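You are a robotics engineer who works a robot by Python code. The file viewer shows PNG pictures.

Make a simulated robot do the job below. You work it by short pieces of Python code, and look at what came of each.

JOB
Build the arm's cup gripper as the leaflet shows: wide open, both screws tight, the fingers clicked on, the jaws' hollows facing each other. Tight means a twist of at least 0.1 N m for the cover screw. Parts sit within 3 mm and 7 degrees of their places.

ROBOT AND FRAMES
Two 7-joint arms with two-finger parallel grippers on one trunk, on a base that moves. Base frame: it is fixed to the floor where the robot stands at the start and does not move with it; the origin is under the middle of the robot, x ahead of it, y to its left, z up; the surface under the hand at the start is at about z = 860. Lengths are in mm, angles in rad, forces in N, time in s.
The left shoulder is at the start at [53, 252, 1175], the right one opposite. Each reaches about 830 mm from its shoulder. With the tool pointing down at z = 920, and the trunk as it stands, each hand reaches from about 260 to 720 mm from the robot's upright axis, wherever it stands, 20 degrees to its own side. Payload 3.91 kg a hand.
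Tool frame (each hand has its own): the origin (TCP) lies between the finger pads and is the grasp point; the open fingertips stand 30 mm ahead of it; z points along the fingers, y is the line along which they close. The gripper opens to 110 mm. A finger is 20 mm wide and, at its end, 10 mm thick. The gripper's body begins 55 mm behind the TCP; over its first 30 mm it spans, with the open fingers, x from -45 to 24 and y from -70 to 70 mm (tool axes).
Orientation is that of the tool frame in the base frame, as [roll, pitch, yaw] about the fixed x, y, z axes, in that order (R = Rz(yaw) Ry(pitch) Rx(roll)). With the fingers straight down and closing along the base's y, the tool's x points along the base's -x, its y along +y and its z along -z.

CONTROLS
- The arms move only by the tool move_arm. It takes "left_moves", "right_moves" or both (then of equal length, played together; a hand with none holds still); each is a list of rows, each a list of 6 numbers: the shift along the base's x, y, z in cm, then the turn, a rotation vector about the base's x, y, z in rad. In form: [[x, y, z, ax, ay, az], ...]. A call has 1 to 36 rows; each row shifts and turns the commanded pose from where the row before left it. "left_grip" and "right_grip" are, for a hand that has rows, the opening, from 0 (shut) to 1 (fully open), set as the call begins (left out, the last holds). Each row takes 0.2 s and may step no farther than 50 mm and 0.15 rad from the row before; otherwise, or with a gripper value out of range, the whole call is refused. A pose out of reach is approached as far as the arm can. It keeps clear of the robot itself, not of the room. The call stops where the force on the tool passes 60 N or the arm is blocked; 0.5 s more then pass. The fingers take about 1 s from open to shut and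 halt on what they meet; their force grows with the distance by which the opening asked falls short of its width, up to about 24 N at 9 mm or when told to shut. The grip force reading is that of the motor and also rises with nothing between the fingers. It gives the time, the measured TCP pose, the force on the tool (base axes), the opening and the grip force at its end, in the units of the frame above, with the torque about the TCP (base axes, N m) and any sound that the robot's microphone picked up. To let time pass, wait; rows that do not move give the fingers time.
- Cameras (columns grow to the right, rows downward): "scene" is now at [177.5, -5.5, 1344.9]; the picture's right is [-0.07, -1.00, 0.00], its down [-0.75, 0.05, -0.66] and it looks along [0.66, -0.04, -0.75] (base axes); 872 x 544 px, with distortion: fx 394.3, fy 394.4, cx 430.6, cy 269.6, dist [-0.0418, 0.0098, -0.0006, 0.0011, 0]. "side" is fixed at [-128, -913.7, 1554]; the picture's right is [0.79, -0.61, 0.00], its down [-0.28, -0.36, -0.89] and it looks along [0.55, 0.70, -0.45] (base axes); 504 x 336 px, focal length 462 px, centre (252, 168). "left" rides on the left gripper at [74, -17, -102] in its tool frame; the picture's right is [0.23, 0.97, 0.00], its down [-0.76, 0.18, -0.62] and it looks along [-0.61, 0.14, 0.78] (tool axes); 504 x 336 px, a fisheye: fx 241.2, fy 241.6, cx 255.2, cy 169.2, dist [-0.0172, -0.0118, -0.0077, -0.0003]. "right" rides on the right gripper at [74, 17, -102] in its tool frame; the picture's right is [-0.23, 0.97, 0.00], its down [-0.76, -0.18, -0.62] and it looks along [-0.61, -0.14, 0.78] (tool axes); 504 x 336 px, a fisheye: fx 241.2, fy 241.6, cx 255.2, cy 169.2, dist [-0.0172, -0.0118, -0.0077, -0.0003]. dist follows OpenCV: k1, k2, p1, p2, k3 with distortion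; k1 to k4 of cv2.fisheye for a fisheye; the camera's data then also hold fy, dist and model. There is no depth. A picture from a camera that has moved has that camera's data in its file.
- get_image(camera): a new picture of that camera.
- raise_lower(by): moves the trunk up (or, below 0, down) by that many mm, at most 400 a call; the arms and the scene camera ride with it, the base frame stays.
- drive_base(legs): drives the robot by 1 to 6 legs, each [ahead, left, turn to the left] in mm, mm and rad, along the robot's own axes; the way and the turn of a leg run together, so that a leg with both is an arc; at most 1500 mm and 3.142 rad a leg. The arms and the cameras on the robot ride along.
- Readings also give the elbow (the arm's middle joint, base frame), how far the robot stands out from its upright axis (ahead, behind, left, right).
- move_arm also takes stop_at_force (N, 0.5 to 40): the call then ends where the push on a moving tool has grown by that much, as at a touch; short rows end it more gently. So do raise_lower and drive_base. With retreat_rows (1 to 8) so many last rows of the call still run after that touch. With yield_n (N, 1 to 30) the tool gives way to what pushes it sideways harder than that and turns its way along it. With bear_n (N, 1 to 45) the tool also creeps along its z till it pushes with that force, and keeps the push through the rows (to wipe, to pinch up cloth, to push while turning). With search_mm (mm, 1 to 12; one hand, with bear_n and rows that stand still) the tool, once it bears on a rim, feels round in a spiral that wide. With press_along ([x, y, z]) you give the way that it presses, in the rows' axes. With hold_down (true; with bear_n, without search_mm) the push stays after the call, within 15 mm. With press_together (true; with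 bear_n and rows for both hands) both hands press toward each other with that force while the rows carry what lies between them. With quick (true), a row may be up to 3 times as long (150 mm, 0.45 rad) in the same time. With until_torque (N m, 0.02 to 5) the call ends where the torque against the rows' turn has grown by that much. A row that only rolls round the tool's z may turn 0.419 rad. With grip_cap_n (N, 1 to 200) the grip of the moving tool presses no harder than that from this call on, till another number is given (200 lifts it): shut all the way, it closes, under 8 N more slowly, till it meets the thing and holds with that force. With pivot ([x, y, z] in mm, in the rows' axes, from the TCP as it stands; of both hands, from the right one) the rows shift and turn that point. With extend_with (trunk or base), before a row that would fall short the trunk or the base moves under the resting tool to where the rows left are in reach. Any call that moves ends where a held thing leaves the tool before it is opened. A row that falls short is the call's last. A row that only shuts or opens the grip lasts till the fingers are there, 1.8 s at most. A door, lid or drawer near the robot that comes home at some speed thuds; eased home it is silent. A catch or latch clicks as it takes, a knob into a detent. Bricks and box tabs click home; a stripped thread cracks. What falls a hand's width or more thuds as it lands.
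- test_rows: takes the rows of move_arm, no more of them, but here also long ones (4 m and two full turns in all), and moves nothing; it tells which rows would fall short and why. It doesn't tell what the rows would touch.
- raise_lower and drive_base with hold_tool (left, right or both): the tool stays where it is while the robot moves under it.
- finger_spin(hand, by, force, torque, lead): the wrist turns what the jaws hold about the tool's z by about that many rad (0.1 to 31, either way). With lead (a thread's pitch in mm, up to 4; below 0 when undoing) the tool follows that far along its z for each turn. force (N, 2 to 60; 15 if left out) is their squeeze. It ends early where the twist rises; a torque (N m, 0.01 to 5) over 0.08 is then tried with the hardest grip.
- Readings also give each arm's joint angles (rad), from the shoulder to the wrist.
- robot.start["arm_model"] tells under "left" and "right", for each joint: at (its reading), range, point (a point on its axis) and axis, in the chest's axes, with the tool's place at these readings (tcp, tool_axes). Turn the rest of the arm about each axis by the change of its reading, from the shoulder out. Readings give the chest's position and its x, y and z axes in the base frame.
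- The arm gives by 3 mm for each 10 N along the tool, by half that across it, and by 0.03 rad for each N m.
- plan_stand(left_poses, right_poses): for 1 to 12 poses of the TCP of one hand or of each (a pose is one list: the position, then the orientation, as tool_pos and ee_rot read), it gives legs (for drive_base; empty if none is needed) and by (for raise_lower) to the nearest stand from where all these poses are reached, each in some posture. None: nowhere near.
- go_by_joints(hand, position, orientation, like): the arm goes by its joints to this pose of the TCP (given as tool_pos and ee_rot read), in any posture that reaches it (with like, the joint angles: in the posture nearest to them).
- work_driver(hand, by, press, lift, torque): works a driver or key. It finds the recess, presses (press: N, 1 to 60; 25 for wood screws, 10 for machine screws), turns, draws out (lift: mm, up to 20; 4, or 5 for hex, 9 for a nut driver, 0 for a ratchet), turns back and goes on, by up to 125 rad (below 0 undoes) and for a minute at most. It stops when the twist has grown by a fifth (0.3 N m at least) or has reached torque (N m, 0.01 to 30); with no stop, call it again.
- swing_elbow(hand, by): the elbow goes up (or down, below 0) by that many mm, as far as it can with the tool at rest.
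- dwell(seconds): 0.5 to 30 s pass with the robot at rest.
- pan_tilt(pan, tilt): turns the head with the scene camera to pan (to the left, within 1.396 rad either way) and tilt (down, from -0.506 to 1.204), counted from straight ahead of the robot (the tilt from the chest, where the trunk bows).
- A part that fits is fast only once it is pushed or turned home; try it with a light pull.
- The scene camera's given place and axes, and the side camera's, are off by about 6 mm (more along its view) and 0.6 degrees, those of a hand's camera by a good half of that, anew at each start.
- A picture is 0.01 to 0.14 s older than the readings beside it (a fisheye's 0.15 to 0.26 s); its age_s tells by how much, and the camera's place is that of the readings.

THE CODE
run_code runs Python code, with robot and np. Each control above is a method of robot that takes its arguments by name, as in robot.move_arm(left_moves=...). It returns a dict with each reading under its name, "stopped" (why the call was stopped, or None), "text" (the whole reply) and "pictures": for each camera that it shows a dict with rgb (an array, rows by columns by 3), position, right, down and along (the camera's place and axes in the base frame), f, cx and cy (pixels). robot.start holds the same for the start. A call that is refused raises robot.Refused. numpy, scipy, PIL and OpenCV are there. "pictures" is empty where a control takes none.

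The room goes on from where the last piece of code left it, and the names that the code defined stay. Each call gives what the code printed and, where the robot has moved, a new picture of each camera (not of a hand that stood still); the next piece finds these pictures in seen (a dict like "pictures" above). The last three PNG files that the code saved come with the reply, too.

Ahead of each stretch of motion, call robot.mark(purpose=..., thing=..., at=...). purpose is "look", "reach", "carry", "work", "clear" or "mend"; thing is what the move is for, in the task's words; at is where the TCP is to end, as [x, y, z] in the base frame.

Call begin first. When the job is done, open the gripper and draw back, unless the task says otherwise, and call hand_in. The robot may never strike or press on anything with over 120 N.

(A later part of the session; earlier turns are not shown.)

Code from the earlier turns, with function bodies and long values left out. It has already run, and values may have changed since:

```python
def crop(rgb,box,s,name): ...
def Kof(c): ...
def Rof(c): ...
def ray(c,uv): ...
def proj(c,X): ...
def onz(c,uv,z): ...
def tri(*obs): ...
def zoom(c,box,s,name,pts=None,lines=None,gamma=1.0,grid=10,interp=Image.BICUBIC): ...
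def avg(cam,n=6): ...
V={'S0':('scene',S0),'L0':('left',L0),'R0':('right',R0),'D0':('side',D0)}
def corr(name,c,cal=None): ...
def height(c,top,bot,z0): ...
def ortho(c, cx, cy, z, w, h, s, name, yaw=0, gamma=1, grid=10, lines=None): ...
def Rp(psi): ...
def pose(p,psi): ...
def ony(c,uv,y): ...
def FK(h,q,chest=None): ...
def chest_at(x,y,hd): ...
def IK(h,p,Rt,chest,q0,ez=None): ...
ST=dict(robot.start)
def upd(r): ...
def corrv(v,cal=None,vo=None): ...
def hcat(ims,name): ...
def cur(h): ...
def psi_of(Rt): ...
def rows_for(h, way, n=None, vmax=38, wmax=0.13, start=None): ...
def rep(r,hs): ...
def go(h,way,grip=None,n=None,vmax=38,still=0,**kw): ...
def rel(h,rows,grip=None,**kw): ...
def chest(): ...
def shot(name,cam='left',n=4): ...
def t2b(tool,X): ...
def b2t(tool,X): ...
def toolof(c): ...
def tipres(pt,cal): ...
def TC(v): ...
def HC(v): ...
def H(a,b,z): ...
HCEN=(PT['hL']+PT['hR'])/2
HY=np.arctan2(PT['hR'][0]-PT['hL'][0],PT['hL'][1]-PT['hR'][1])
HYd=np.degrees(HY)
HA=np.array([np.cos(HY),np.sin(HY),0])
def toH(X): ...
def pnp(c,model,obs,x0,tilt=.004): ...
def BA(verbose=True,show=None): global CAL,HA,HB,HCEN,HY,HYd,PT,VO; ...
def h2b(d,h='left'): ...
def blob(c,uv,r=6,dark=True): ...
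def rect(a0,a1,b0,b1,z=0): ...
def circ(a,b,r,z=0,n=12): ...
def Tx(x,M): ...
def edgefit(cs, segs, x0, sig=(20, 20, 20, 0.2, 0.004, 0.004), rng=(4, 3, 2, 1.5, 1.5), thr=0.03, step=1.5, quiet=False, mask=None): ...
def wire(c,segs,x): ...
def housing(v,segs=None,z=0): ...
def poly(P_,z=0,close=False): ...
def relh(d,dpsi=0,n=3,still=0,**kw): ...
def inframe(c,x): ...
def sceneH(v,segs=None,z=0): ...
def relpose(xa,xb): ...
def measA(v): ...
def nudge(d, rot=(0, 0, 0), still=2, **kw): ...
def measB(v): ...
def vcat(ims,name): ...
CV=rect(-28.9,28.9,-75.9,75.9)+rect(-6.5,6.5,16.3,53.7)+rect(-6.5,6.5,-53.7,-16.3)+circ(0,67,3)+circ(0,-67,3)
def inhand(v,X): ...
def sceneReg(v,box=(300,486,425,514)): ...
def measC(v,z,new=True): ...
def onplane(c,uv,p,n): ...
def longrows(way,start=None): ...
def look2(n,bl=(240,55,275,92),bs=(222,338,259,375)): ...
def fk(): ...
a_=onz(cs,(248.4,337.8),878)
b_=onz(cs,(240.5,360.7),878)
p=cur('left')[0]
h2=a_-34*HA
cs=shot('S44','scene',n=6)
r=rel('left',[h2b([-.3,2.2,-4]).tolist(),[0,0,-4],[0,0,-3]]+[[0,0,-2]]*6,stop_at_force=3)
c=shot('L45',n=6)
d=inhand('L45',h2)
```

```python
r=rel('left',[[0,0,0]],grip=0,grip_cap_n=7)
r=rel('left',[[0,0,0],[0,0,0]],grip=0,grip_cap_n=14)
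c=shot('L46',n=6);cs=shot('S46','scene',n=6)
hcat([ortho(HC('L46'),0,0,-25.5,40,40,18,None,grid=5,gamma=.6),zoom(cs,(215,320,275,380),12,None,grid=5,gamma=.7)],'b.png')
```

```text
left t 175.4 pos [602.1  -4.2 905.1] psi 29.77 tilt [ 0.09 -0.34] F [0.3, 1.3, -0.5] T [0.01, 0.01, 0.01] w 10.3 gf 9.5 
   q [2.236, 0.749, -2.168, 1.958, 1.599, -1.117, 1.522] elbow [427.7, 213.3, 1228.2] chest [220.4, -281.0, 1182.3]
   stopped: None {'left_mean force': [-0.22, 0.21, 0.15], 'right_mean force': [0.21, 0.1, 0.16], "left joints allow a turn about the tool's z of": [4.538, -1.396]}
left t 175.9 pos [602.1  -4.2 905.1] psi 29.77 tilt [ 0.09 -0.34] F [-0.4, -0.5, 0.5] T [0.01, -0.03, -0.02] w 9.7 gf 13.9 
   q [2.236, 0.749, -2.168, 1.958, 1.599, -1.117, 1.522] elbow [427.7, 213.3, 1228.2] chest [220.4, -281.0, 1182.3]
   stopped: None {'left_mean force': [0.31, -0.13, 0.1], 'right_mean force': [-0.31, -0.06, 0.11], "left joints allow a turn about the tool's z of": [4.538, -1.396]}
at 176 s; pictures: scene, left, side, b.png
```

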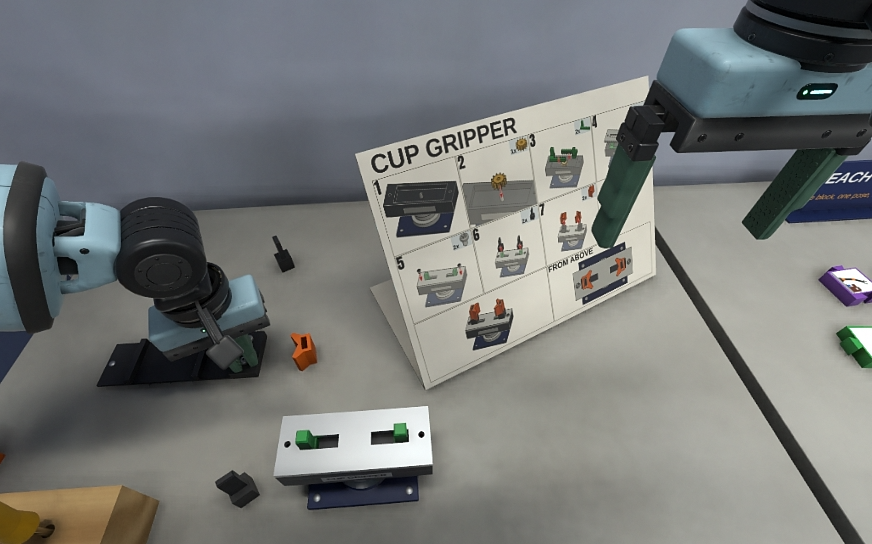

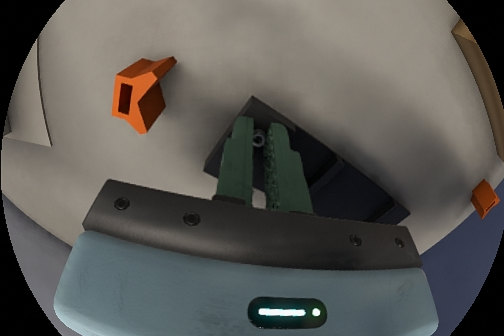

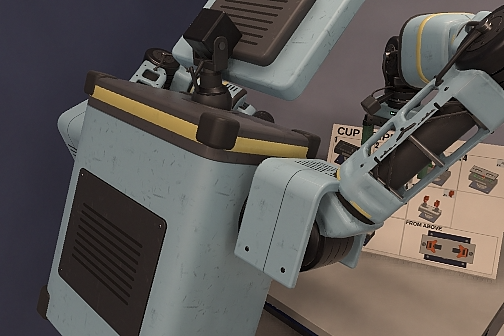

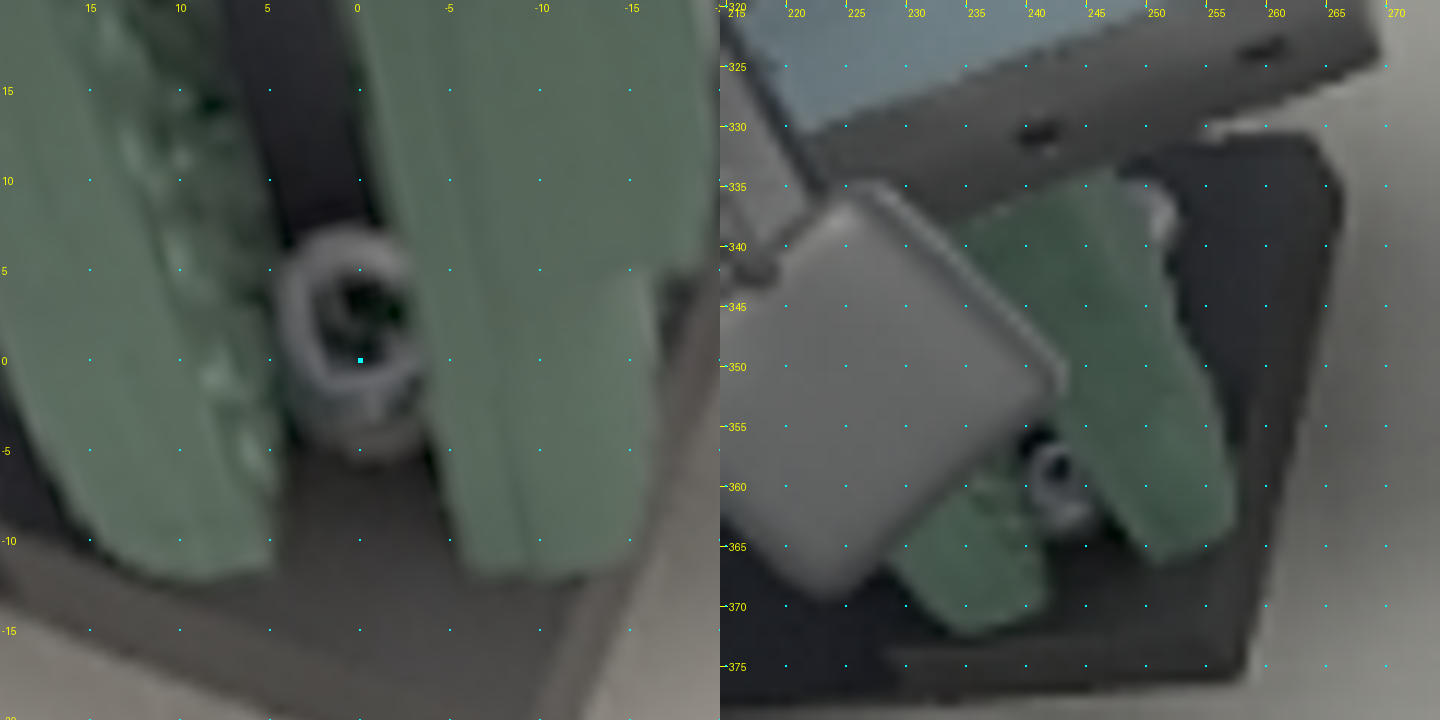

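```python
robot.mark(purpose='carry',thing='first screw',at=H(0,68.7,972).tolist())
p=cur('left')[0]
r=go('left',[(p+[0,0,22],None),((560,-35,985),-15),(H(3,74,1000),-75),(H(0,68.7,993),HYd-90),(H(0,68.7,984),HYd-90)],still=3)
c=shot('L47',n=6);shot('S47','scene',n=6);cs=sceneReg('S47')
def cover(v,segs=None):
    p,Rt=toolof(V[v][1]);return edgefit(HC(v),segs or CV,np.r_[inhand(v,HCEN+[0,0,6.2]),HY-np.radians(psi_of(Rt)),0,0],sig=(3,3,1.5,.02,.004,.004),rng=(4,3,2,1.2,1.2))
hcat([zoom(c,(200,85,320,185),7.5,None,grid=5,gamma=.6,pts=proj(c,[H(0,67,937)])),zoom(cs,(245,400,325,485),9,None,grid=5,gamma=.6,pts=proj(cs,[[0,67,6]]))],'a.png')
```

```text
left t 180.8 pos [ 485.3 -112.4  984.2] psi -81.45 tilt [0.11 0.05] F [0.6, 0.4, 0.7] T [-0.02, 0.0, -0.02] w 9.7 gf 14.0 
   q [2.337, 0.62, -1.957, 2.382, 1.663, -1.248, 0.124] elbow [447.5, 177.7, 1270.0] chest [220.1, -281.1, 1182.9]
   stopped: None {'left_mean force': [0.11, -0.32, -0.25], 'right_mean force': [0.21, -0.05, 0.29], "left joints allow a turn about the tool's z of": [3.142, -3.142]}
shift [ 0.24 -0.75] 0.96
at 181 s; pictures: scene, left, side, a.png
```

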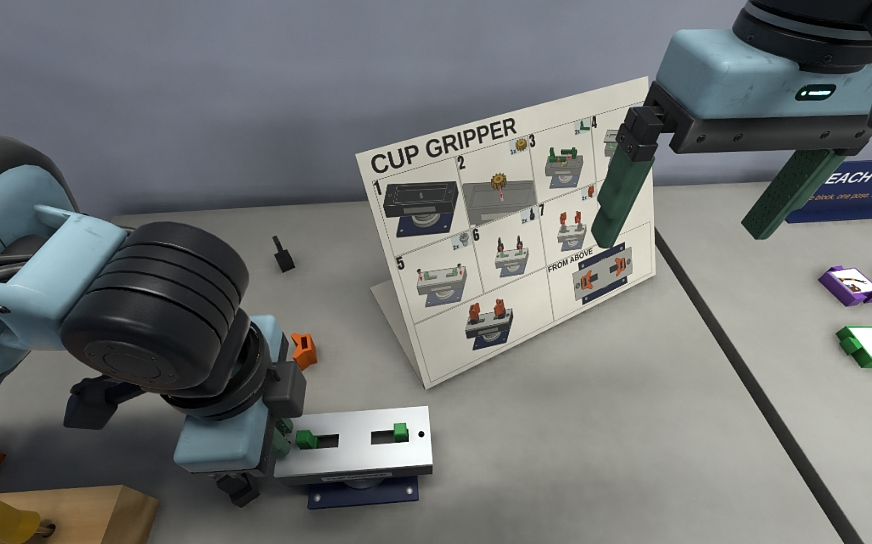

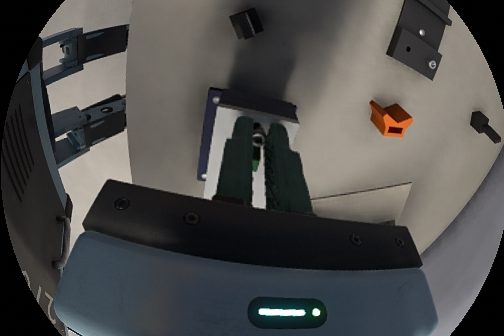

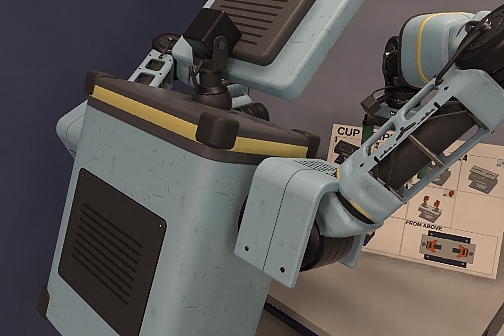

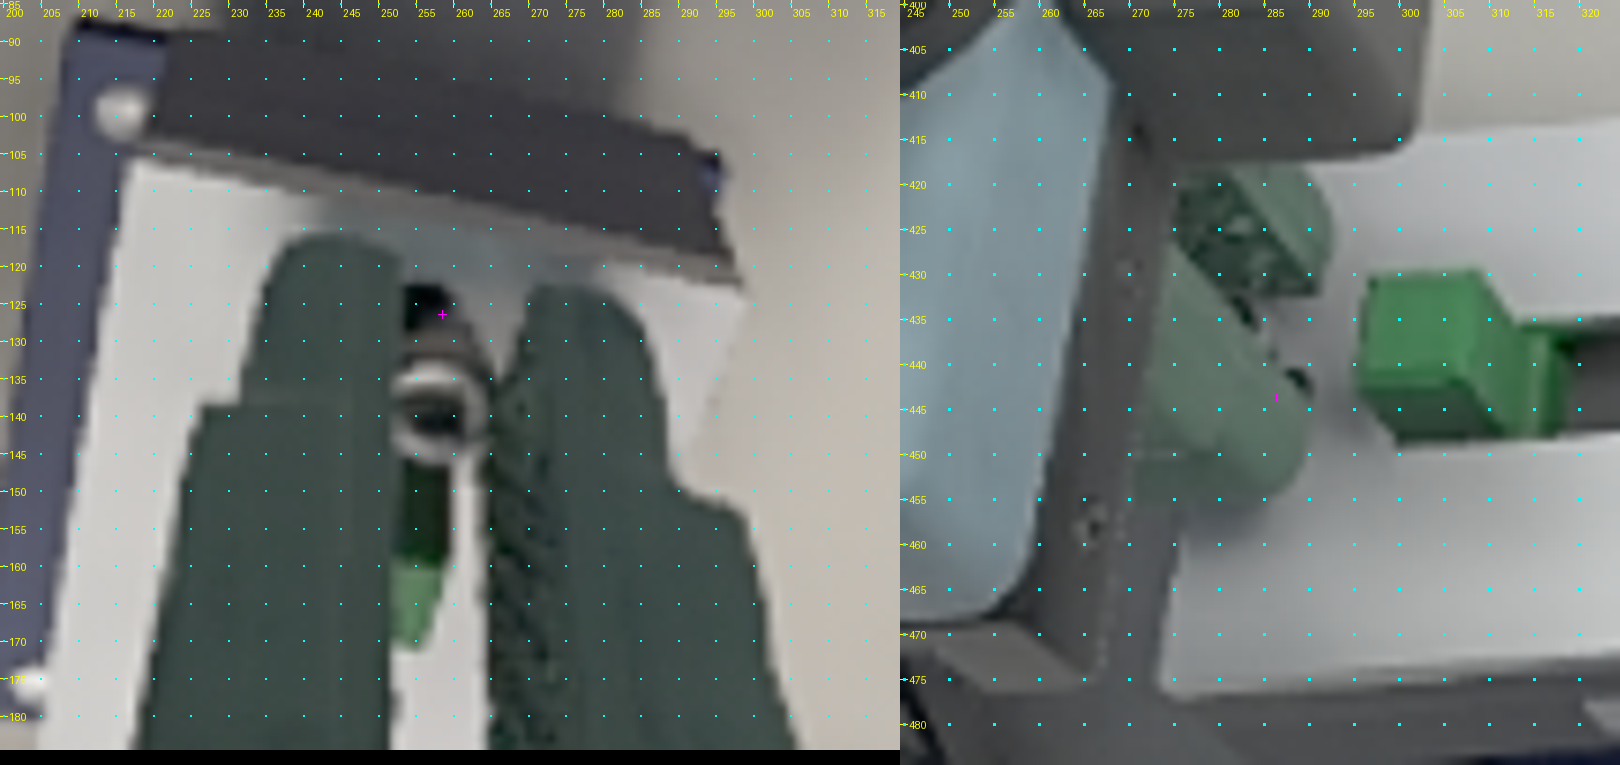

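```python
CVL=poly([(-28.9,10),(-28.9,75.9),(28.9,75.9),(28.9,58)])
xh=cover('L47',CVL);print('hole',Tx(xh,[0,67,0]))
hcat([ortho(HC('L47'),0,0,z,26,34,20,None,grid=5,gamma=.5) for z in (-26,xh[2])]+[zoom(cs,(272,422,298,452),22,None,grid=5,gamma=.6)],'b.png')
c=corrv('L47');zoom(c,(380,20,450,85),14,'a.png',grid=5,gamma=.5)
cr=shot('R47','right',n=6);zoom(cr,(400,0,504,70),12,'c.png',gamma=.6,pts=proj(cr,[cur('left')[0]-[0,0,38]]))
```

```text
fit [ 70.47  -1.02 -45.49] [89.65 -0.01 -0.01] n 85 / 92 med 0.19
hole [  3.47  -0.62 -45.51]
at 181 s; pictures: b.png, a.png, c.png
```

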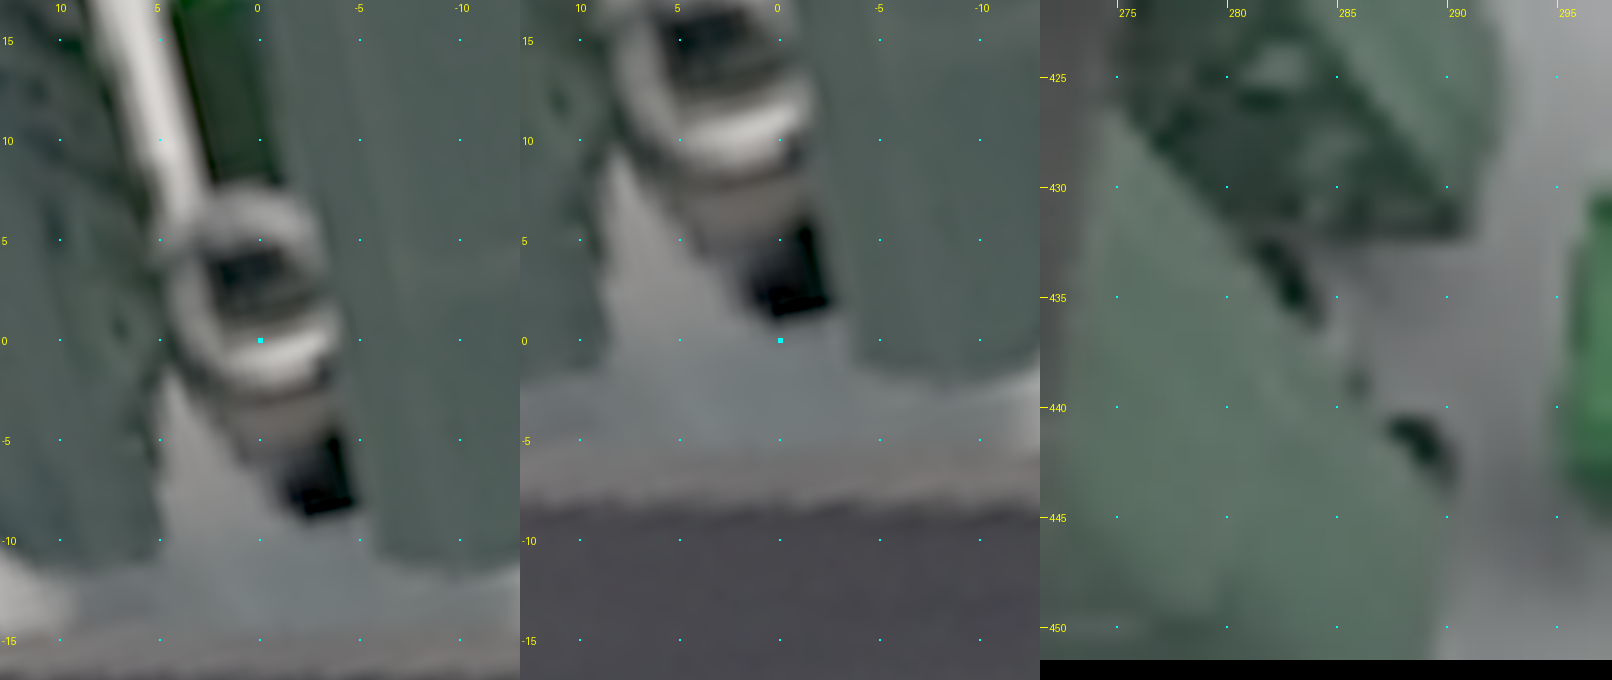

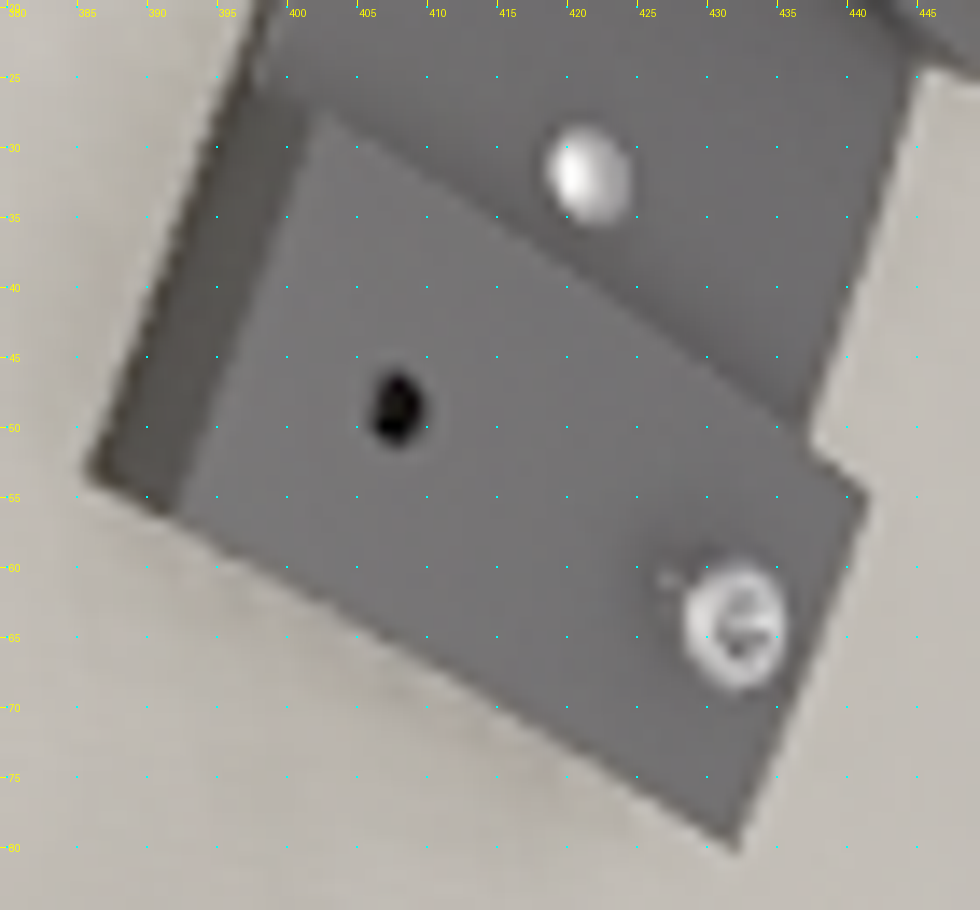

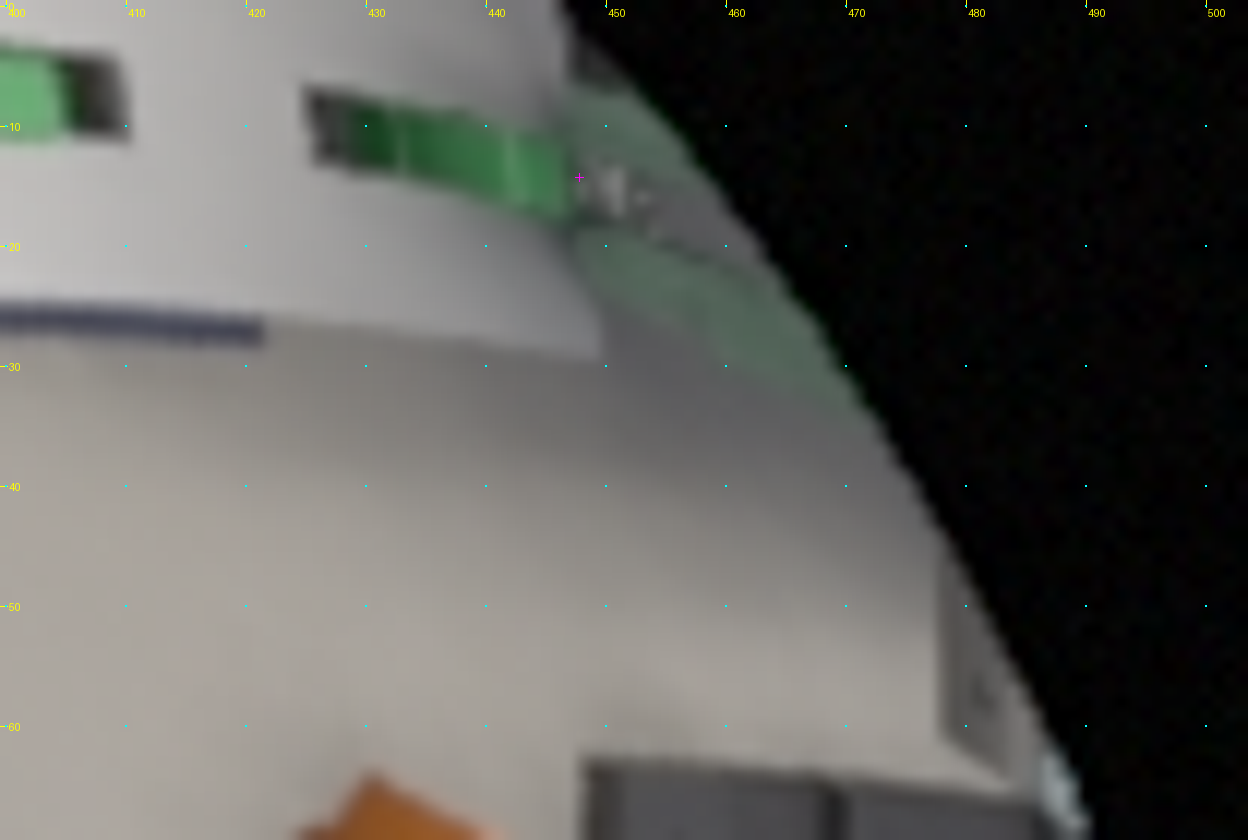

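```python
r=relh([1.2,-.7,-3],n=1,still=3)
c=shot('L48',n=6);xh=cover('L48',CVL);print('hole',Tx(xh,[0,67,0]))
hcat([ortho(HC('L48'),0,0,z,26,34,20,None,grid=5,gamma=.5) for z in (-26,xh[2])],'b.png')
```

```text
left t 181.7 pos [ 484.5 -111.9  980.7] psi -81.45 tilt [0.22 0.07] F [-0.4, 0.3, 0.3] T [0.01, 0.01, -0.01] w 9.7 gf 14.1 
   q [2.33, 0.614, -1.96, 2.381, 1.655, -1.244, 0.129] elbow [447.9, 177.5, 1266.3] chest [220.1, -281.1, 1182.9]
   stopped: None {'left_mean force': [0.12, -0.18, -0.21], 'right_mean force': [0.1, -0.39, 0.27], "left joints allow a turn about the tool's z of": [3.142, -3.142]}
fit [ 69.45  -0.7  -42.14] [89.62 -0.04  0.02] n 82 / 92 med 0.19
hole [  2.45  -0.25 -42.12]
at 182 s; pictures: scene, left, side, b.png
```

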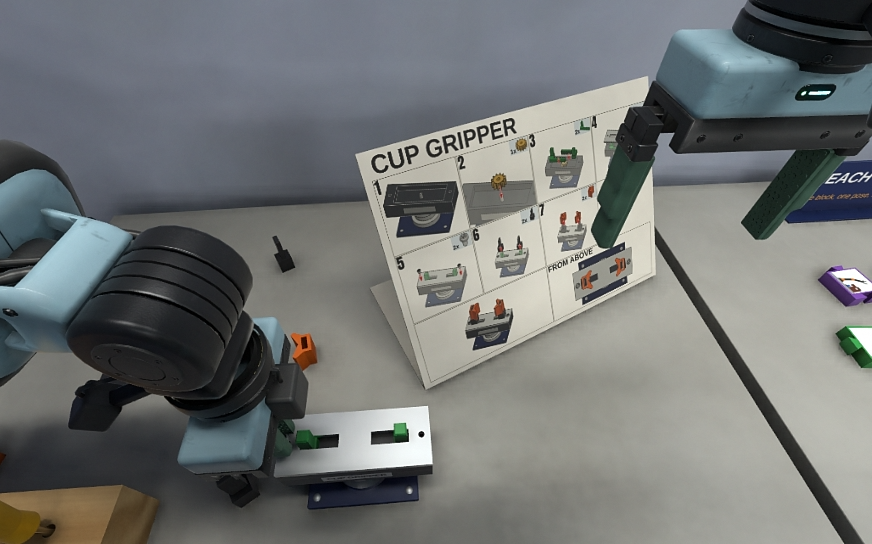

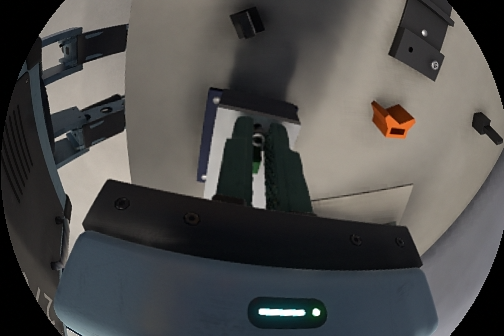

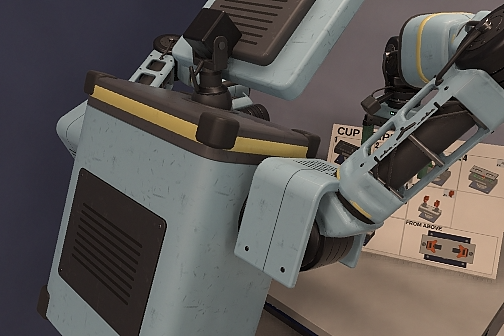

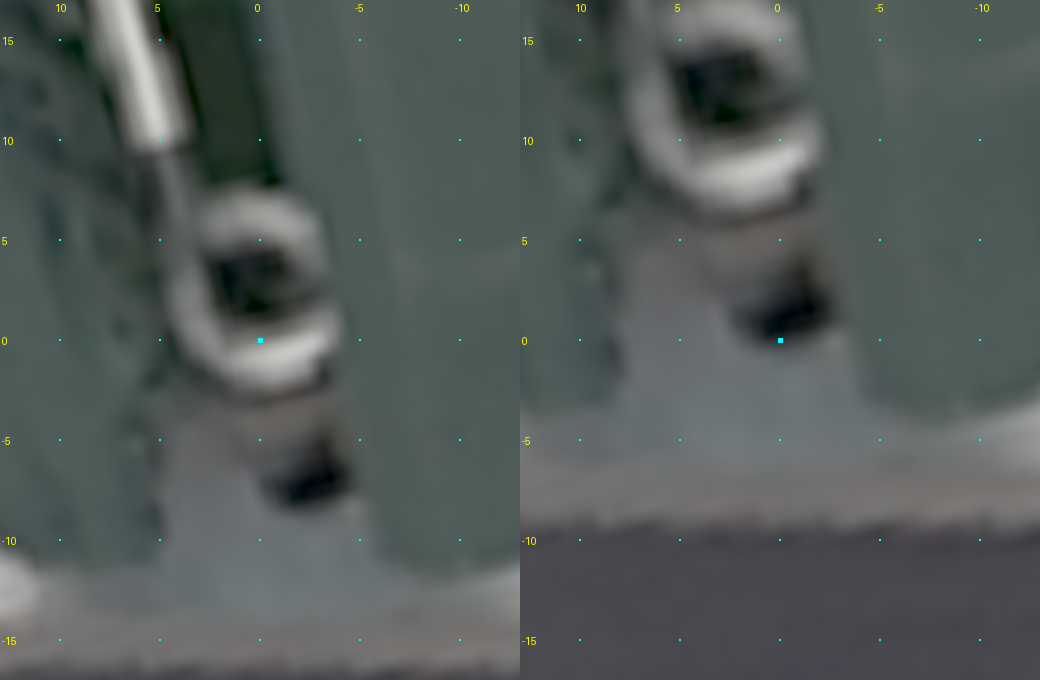

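```python
r=rel('left',[h2b([.1,-.3,-1]).tolist()]+[[0,0,-1.2]]*10,stop_at_force=2.5)
c=shot('L49',n=6);xh=cover('L49',CVL);print('hole',Tx(xh,[0,67,0]))
hcat([ortho(HC('L49'),0,0,z,26,34,20,None,grid=5,gamma=.5) for z in (-26,xh[2])],'b.png')
```

```text
left t 184.2 pos [ 483.4 -114.6  971.6] psi -81.45 tilt [0.22 0.07] F [-0.4, 0.5, 0.6] T [0.01, 0.06, 0.04] w 10.0 gf 13.9 
   q [2.309, 0.607, -1.972, 2.379, 1.625, -1.236, 0.141] elbow [449.2, 176.1, 1265.7] chest [220.1, -281.1, 1182.9]
   stopped: stopped in row 10 (left hand): the force on the tool changed by as much as was asked; the commanded pose now lies on the row's line, as far along as the tool got {"left joints allow a turn about the tool's z of": [3.142, -2.793], 'stopped in row 10 (left hand)': "the force on the tool changed by as much as was asked; the commanded pose now lies on the row's line, as far along as the tool got"}
fit [ 69.01   0.01 -33.54] [89.73 -0.02 -0.03] n 79 / 92 med 0.19
hole [  2.01   0.33 -33.58]
at 184 s; pictures: scene, left, side, b.png
```

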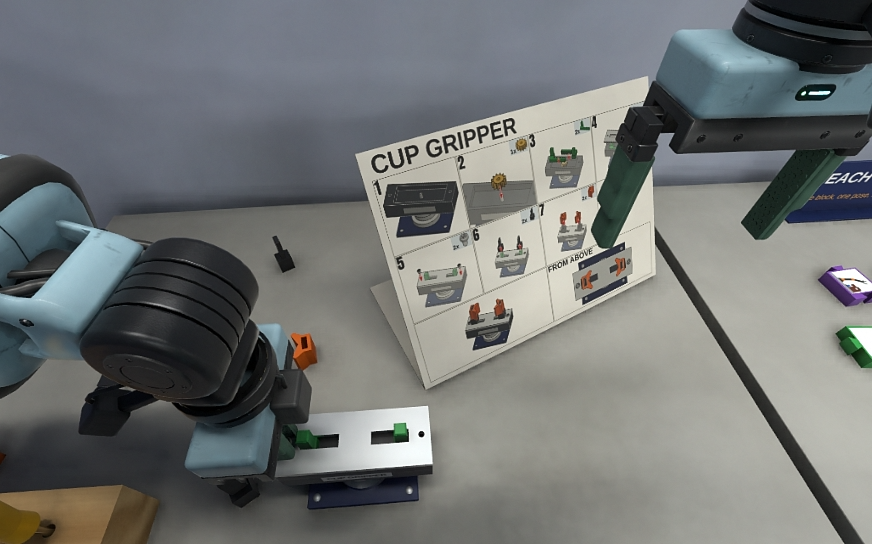

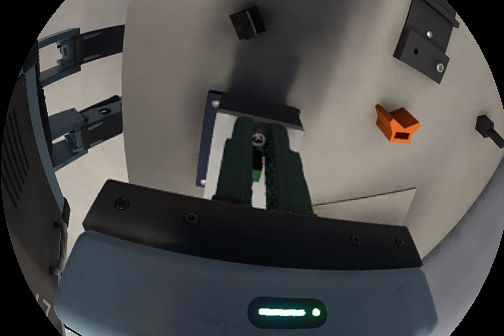

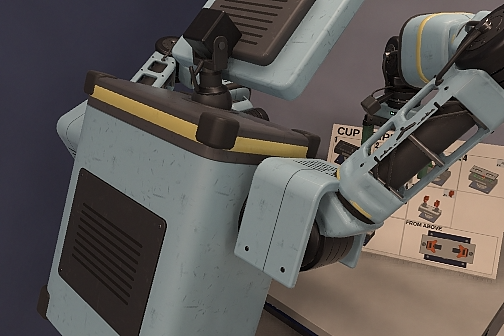

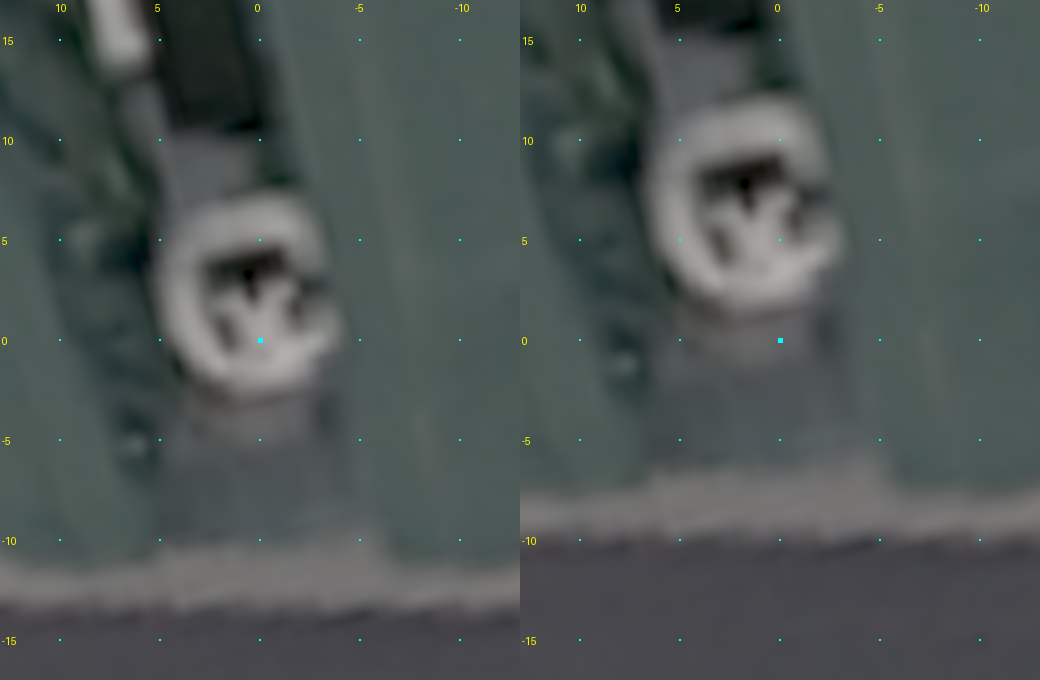

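```python
robot.mark(purpose='clear',thing='first screw',at=H(0,69,1000).tolist())
r=rel('left',[[0,0,0]],grip=24/110)
c=shot('L50',n=4)
robot.mark(purpose='reach',thing='second screw',at=[a_[0],a_[1],905])
p=cur('left')[0]
r=go('left',[(p+[0,1,25],None),((530,-70,1000),None),((628,-3,945),None),((a_[0],a_[1]+1,918),HYd-90)],still=3)
c=shot('L51',n=6);shot('S51','scene',n=6);cs=sceneReg('S51');d=inhand('L51',a_);print(d)
hcat([ortho(HC('L50'),0,0,-26,26,34,18,None,grid=5,gamma=.5),ortho(cs,0,67,13,26,34,18,None,grid=5,gamma=.8),ortho(HC('L51'),0,0,878.6-cur('left')[0][2],34,34,18,None,grid=5,gamma=.5)],'b.png')
```

```text
left t 184.8 pos [ 483.5 -114.6  971.6] psi -81.45 tilt [0.22 0.07] F [-0.7, -0.4, 0.3] T [0.01, -0.01, 0.0] w 23.7 gf 0.1 
   q [2.309, 0.607, -1.972, 2.379, 1.625, -1.236, 0.141] elbow [449.2, 176.1, 1265.7] chest [220.2, -281.1, 1182.9]
   stopped: None {'left_mean force': [-0.03, 0.19, -0.23], 'right_mean force': [0.54, 0.2, 0.15], "left joints allow a turn about the tool's z of": [3.142, -2.793]}
left t 187.2 pos [636.4   2.3 917. ] psi -81.45 tilt [0.22 0.07] F [0.2, 0.0, 0.3] T [0.02, -0.02, 0.0] w 23.7 gf 0.1 
   q [2.155, 0.735, -2.033, 1.817, 1.627, -1.216, -0.524] elbow [434.2, 209.8, 1212.6] chest [220.2, -281.1, 1182.8]
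   stopped: None {'left_mean force': [-0.22, -0.17, -0.25], 'right_mean force': [0.16, 0.21, 0.03], "left joints allow a turn about the tool's z of": [2.443, -3.491]}
shift [ 0.21 -0.63] 0.97
[  0.07  -0.84 -37.99]
at 187 s; pictures: scene, left, side, b.png
```

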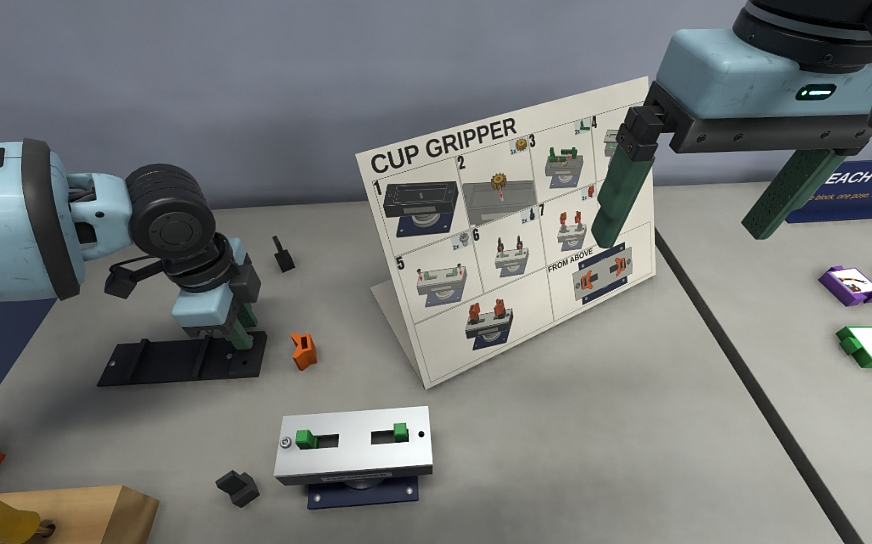

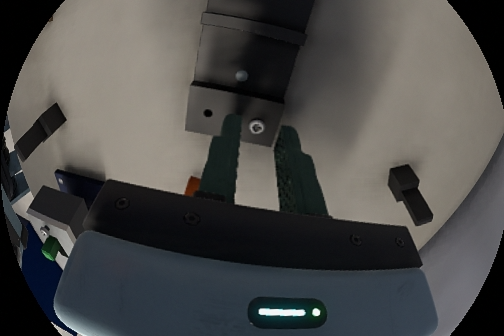

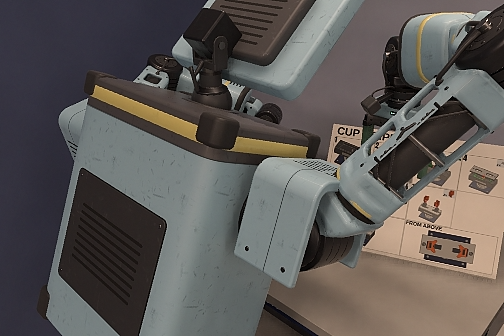

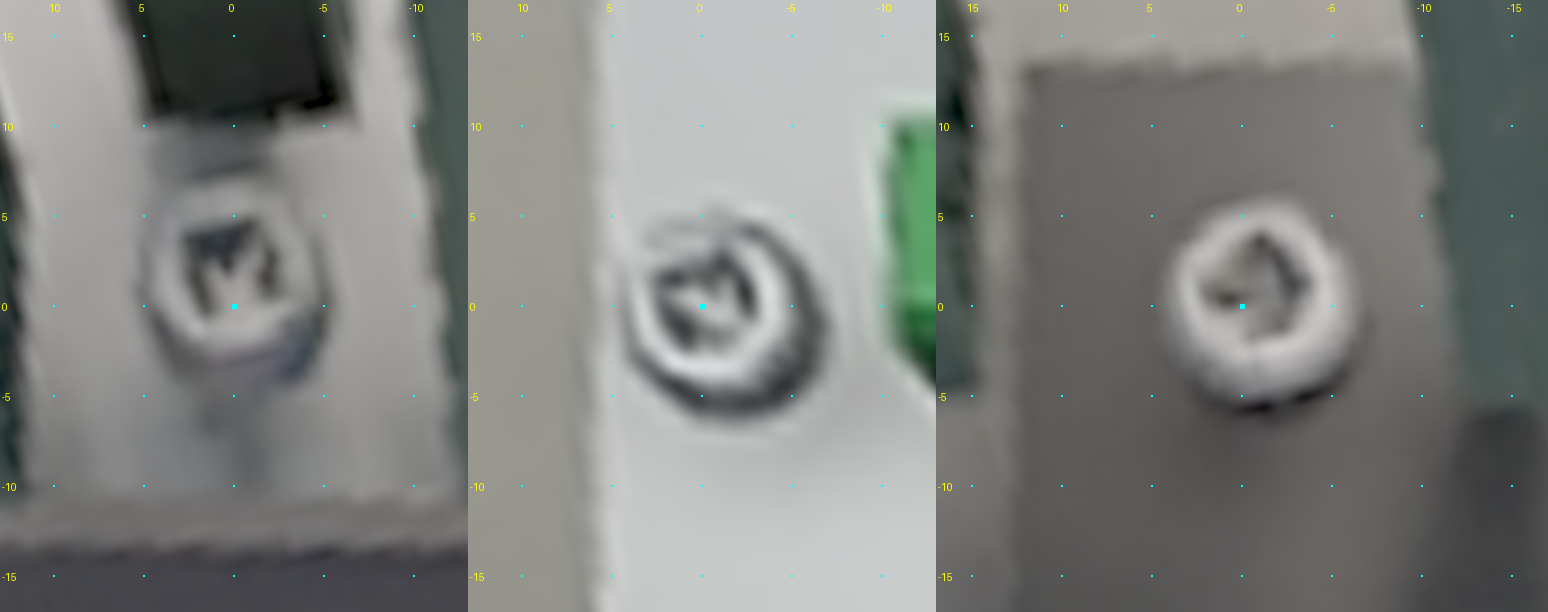

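```python
r=rel('left',[h2b([2.4,-.7,-4]).tolist(),[0,0,-4],[0,0,-2.5],[0,0,-1.5]],stop_at_force=3)
r=rel('left',[[0,0,0]],grip=0,grip_cap_n=14)
c=shot('L52',n=4);assert 8<ST['left_width']<11.5
robot.mark(purpose='carry',thing='second screw',at=H(0,-68.7,972).tolist())
p=cur('left')[0]
r=go('left',[(p+[0,0,22],None),((575,-130,990),None),(H(8,-64,1002),None),(H(0,-68.7,993),HYd-90),(H(0,-68.7,983),HYd-90)],still=3)
c=shot('L53',n=6);shot('S53','scene',n=6);cs=sceneReg('S53')
CVR=poly([(-28.9,20),(-28.9,-75.9),(-22,-75.9)])+poly([(28.9,20),(28.9,-70)])+poly([(-6.5,-38),(-6.5,-16.3),(6.5,-16.3),(6.5,-38)])
xh=cover('L53',CVR);print('hole',Tx(xh,[0,-67,0]))
hcat([ortho(HC('L52'),0,0,-26,20,34,20,None,grid=5,gamma=.5)]+[ortho(HC('L53'),0,0,z,20,34,20,None,grid=5,gamma=.5) for z in (-26,xh[2])]+[zoom(cs,(408,415,434,445),18,None,grid=5,gamma=.6)],'b.png')
```

```text
left t 188.3 pos [638.9   0.2 906.4] psi -81.45 tilt [0.22 0.07] F [-0.3, -0.4, 0.8] T [-0.02, -0.03, 0.01] w 23.7 gf 0.1 
   q [2.135, 0.724, -2.035, 1.81, 1.611, -1.203, -0.515] elbow [436.7, 207.5, 1209.0] chest [220.2, -281.1, 1182.8]
   stopped: None {"left joints allow a turn about the tool's z of": [2.443, -3.491]}
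left t 189.5 pos [638.7   0.4 906.2] psi -81.74 tilt [-0.34 -0.08] F [-0.5, -0.3, -0.3] T [-0.01, -0.03, 0.01] w 10.3 gf 13.8 
   q [2.133, 0.73, -2.032, 1.81, 1.614, -1.197, -0.525] elbow [437.1, 209.4, 1205.0] chest [220.2, -281.1, 1182.8]
   stopped: None {'left_mean force': [-0.11, 0.03, 0.18], 'right_mean force': [0.04, 0.14, -0.09], "left joints allow a turn about the tool's z of": [2.443, -3.491]}
left t 192.4 pos [ 504.2 -249.1  983.6] psi -81.80 tilt [ 0.08 -0.14] F [-0.2, 0.2, -1.0] T [0.0, 0.02, 0.0] w 10.3 gf 13.8 
   q [2.283, 0.171, -1.85, 2.093, 1.74, -1.23, 0.279] elbow [512.5, 45.5, 1271.6] chest [220.4, -281.9, 1183.2]
   stopped: None {'left_mean force': [0.03, -0.23, -0.46], 'right_mean force': [0.18, 0.18, -0.24], "left joints allow a turn about the tool's z of": [3.316, -2.967]}
shift [ 0.28 -0.98] 0.96
fit [-66.04  -0.35 -46.08] [90.05 -0.03 -0.01] n 149 / 163 med 0.17
hole [  0.96  -0.3  -46.07]
at 192 s; pictures: scene, left, side, b.png
```

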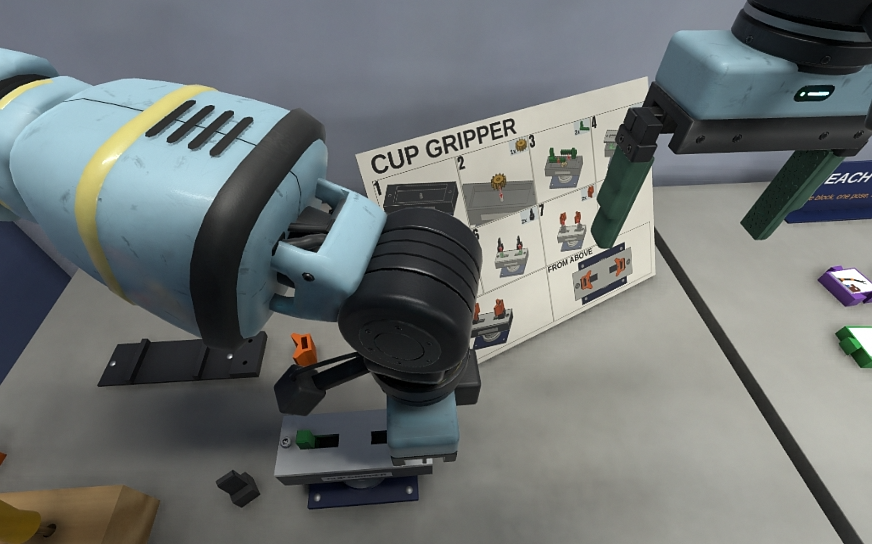

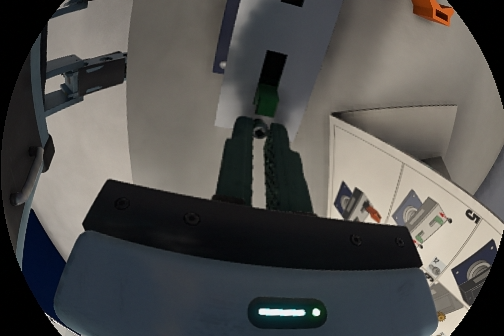

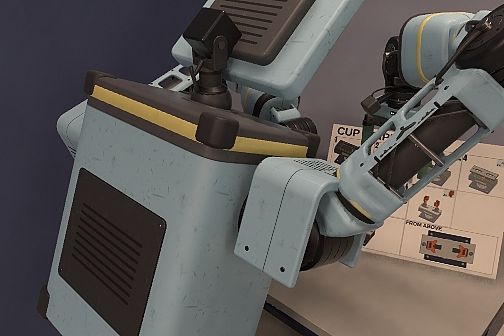

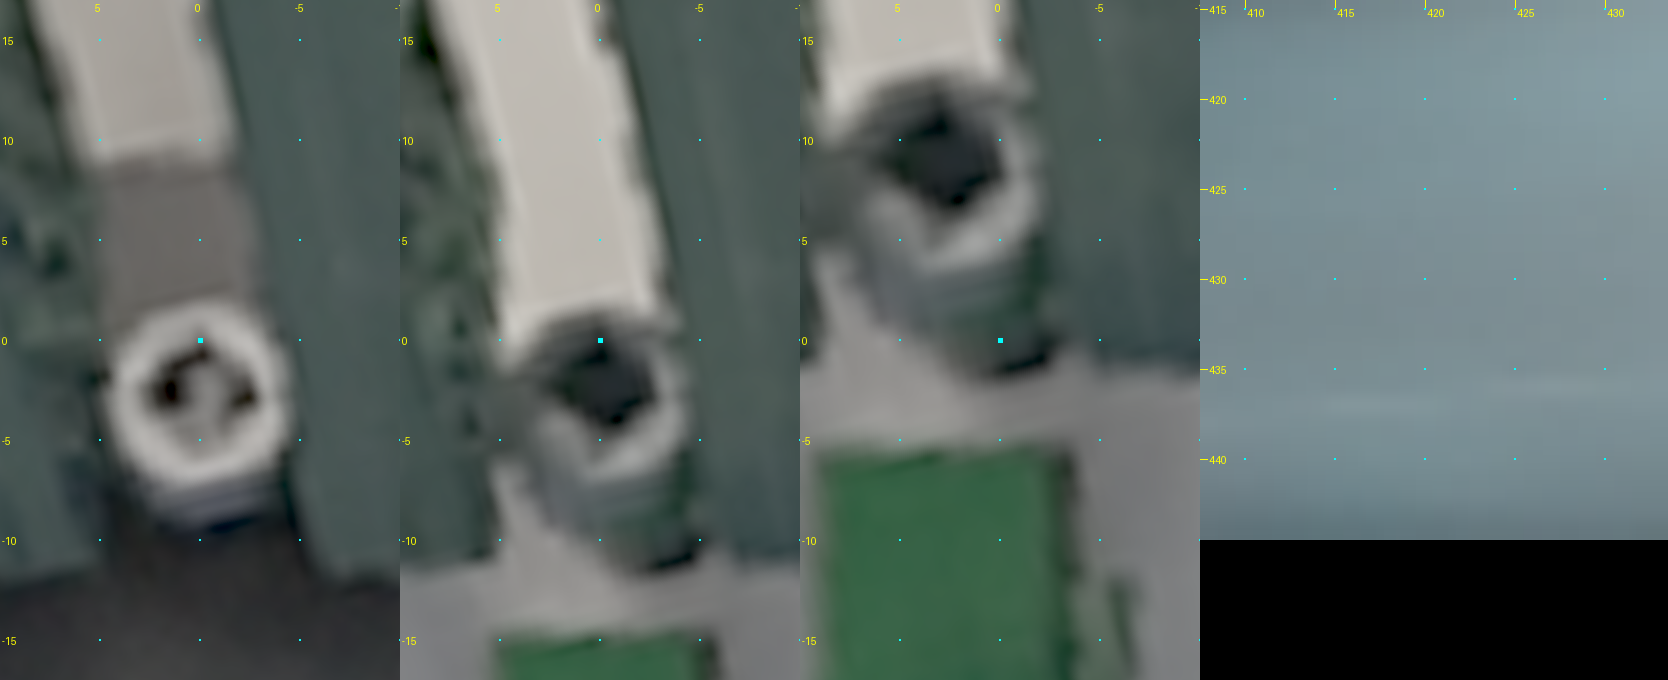

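```python
r=relh([2.7,-.4,-4],n=1,still=3)
c=shot('L54',n=6);xh=cover('L54',CVR);hh=Tx(xh,[0,-67,0]);print('hole',hh)
e=hh[:2]-[-2.3,.2]
if np.linalg.norm(e)<.75:
    r=rel('left',[h2b([e[0]*.5,e[1]*.5,-1]).tolist()]+[[0,0,-1.2]]*10,stop_at_force=2.5)
    c=shot('L54',n=6);xh=cover('L54',CVR);print('hole',Tx(xh,[0,-67,0]))
hcat([ortho(HC('L54'),0,0,z,26,34,20,None,grid=5,gamma=.5) for z in (-26,xh[2])],'b.png')
```

```text
left t 193.3 pos [ 504.  -251.2  979.1] psi -81.80 tilt [ 0.08 -0.14] F [-1.0, -0.3, -0.3] T [0.0, -0.02, 0.01] w 10.3 gf 14.1 
   q [2.274, 0.159, -1.855, 2.084, 1.731, -1.227, 0.283] elbow [514.6, 39.3, 1269.3] chest [220.4, -281.9, 1183.2]
   stopped: None {'left_mean force': [-0.12, 0.04, 0.09], 'right_mean force': [-0.21, 0.15, -0.3], "left joints allow a turn about the tool's z of": [3.316, -2.967]}
fit [-69.25  -0.35 -41.96] [90.02 -0.04  0.  ] n 140 / 163 med 0.18
hole [ -2.25  -0.32 -41.96]
left t 195.2 pos [ 503.9 -251.6  972.1] psi -81.80 tilt [ 0.19 -0.12] F [0.2, 0.0, -0.6] T [0.03, -0.06, -0.03] w 10.3 gf 13.5 
   q [2.264, 0.157, -1.866, 2.086, 1.716, -1.22, 0.29] elbow [517.1, 39.7, 1266.9] chest [220.5, -281.9, 1183.2]
   stopped: stopped in row 7 (left hand): the force on the tool changed by as much as was asked; the commanded pose now lies on the row's line, as far along as the tool got {"left joints allow a turn about the tool's z of": [3.316, -2.967], 'stopped in row 7 (left hand)': "the force on the tool changed by as much as was asked; the commanded pose now lies on the row's line, as far along as the tool got"}
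fit [-68.76   0.16 -36.  ] [90.14 -0.02  0.02] n 139 / 163 med 0.19
hole [ -1.76   0.33 -36.02]
at 195 s; pictures: scene, left, side, b.png
```

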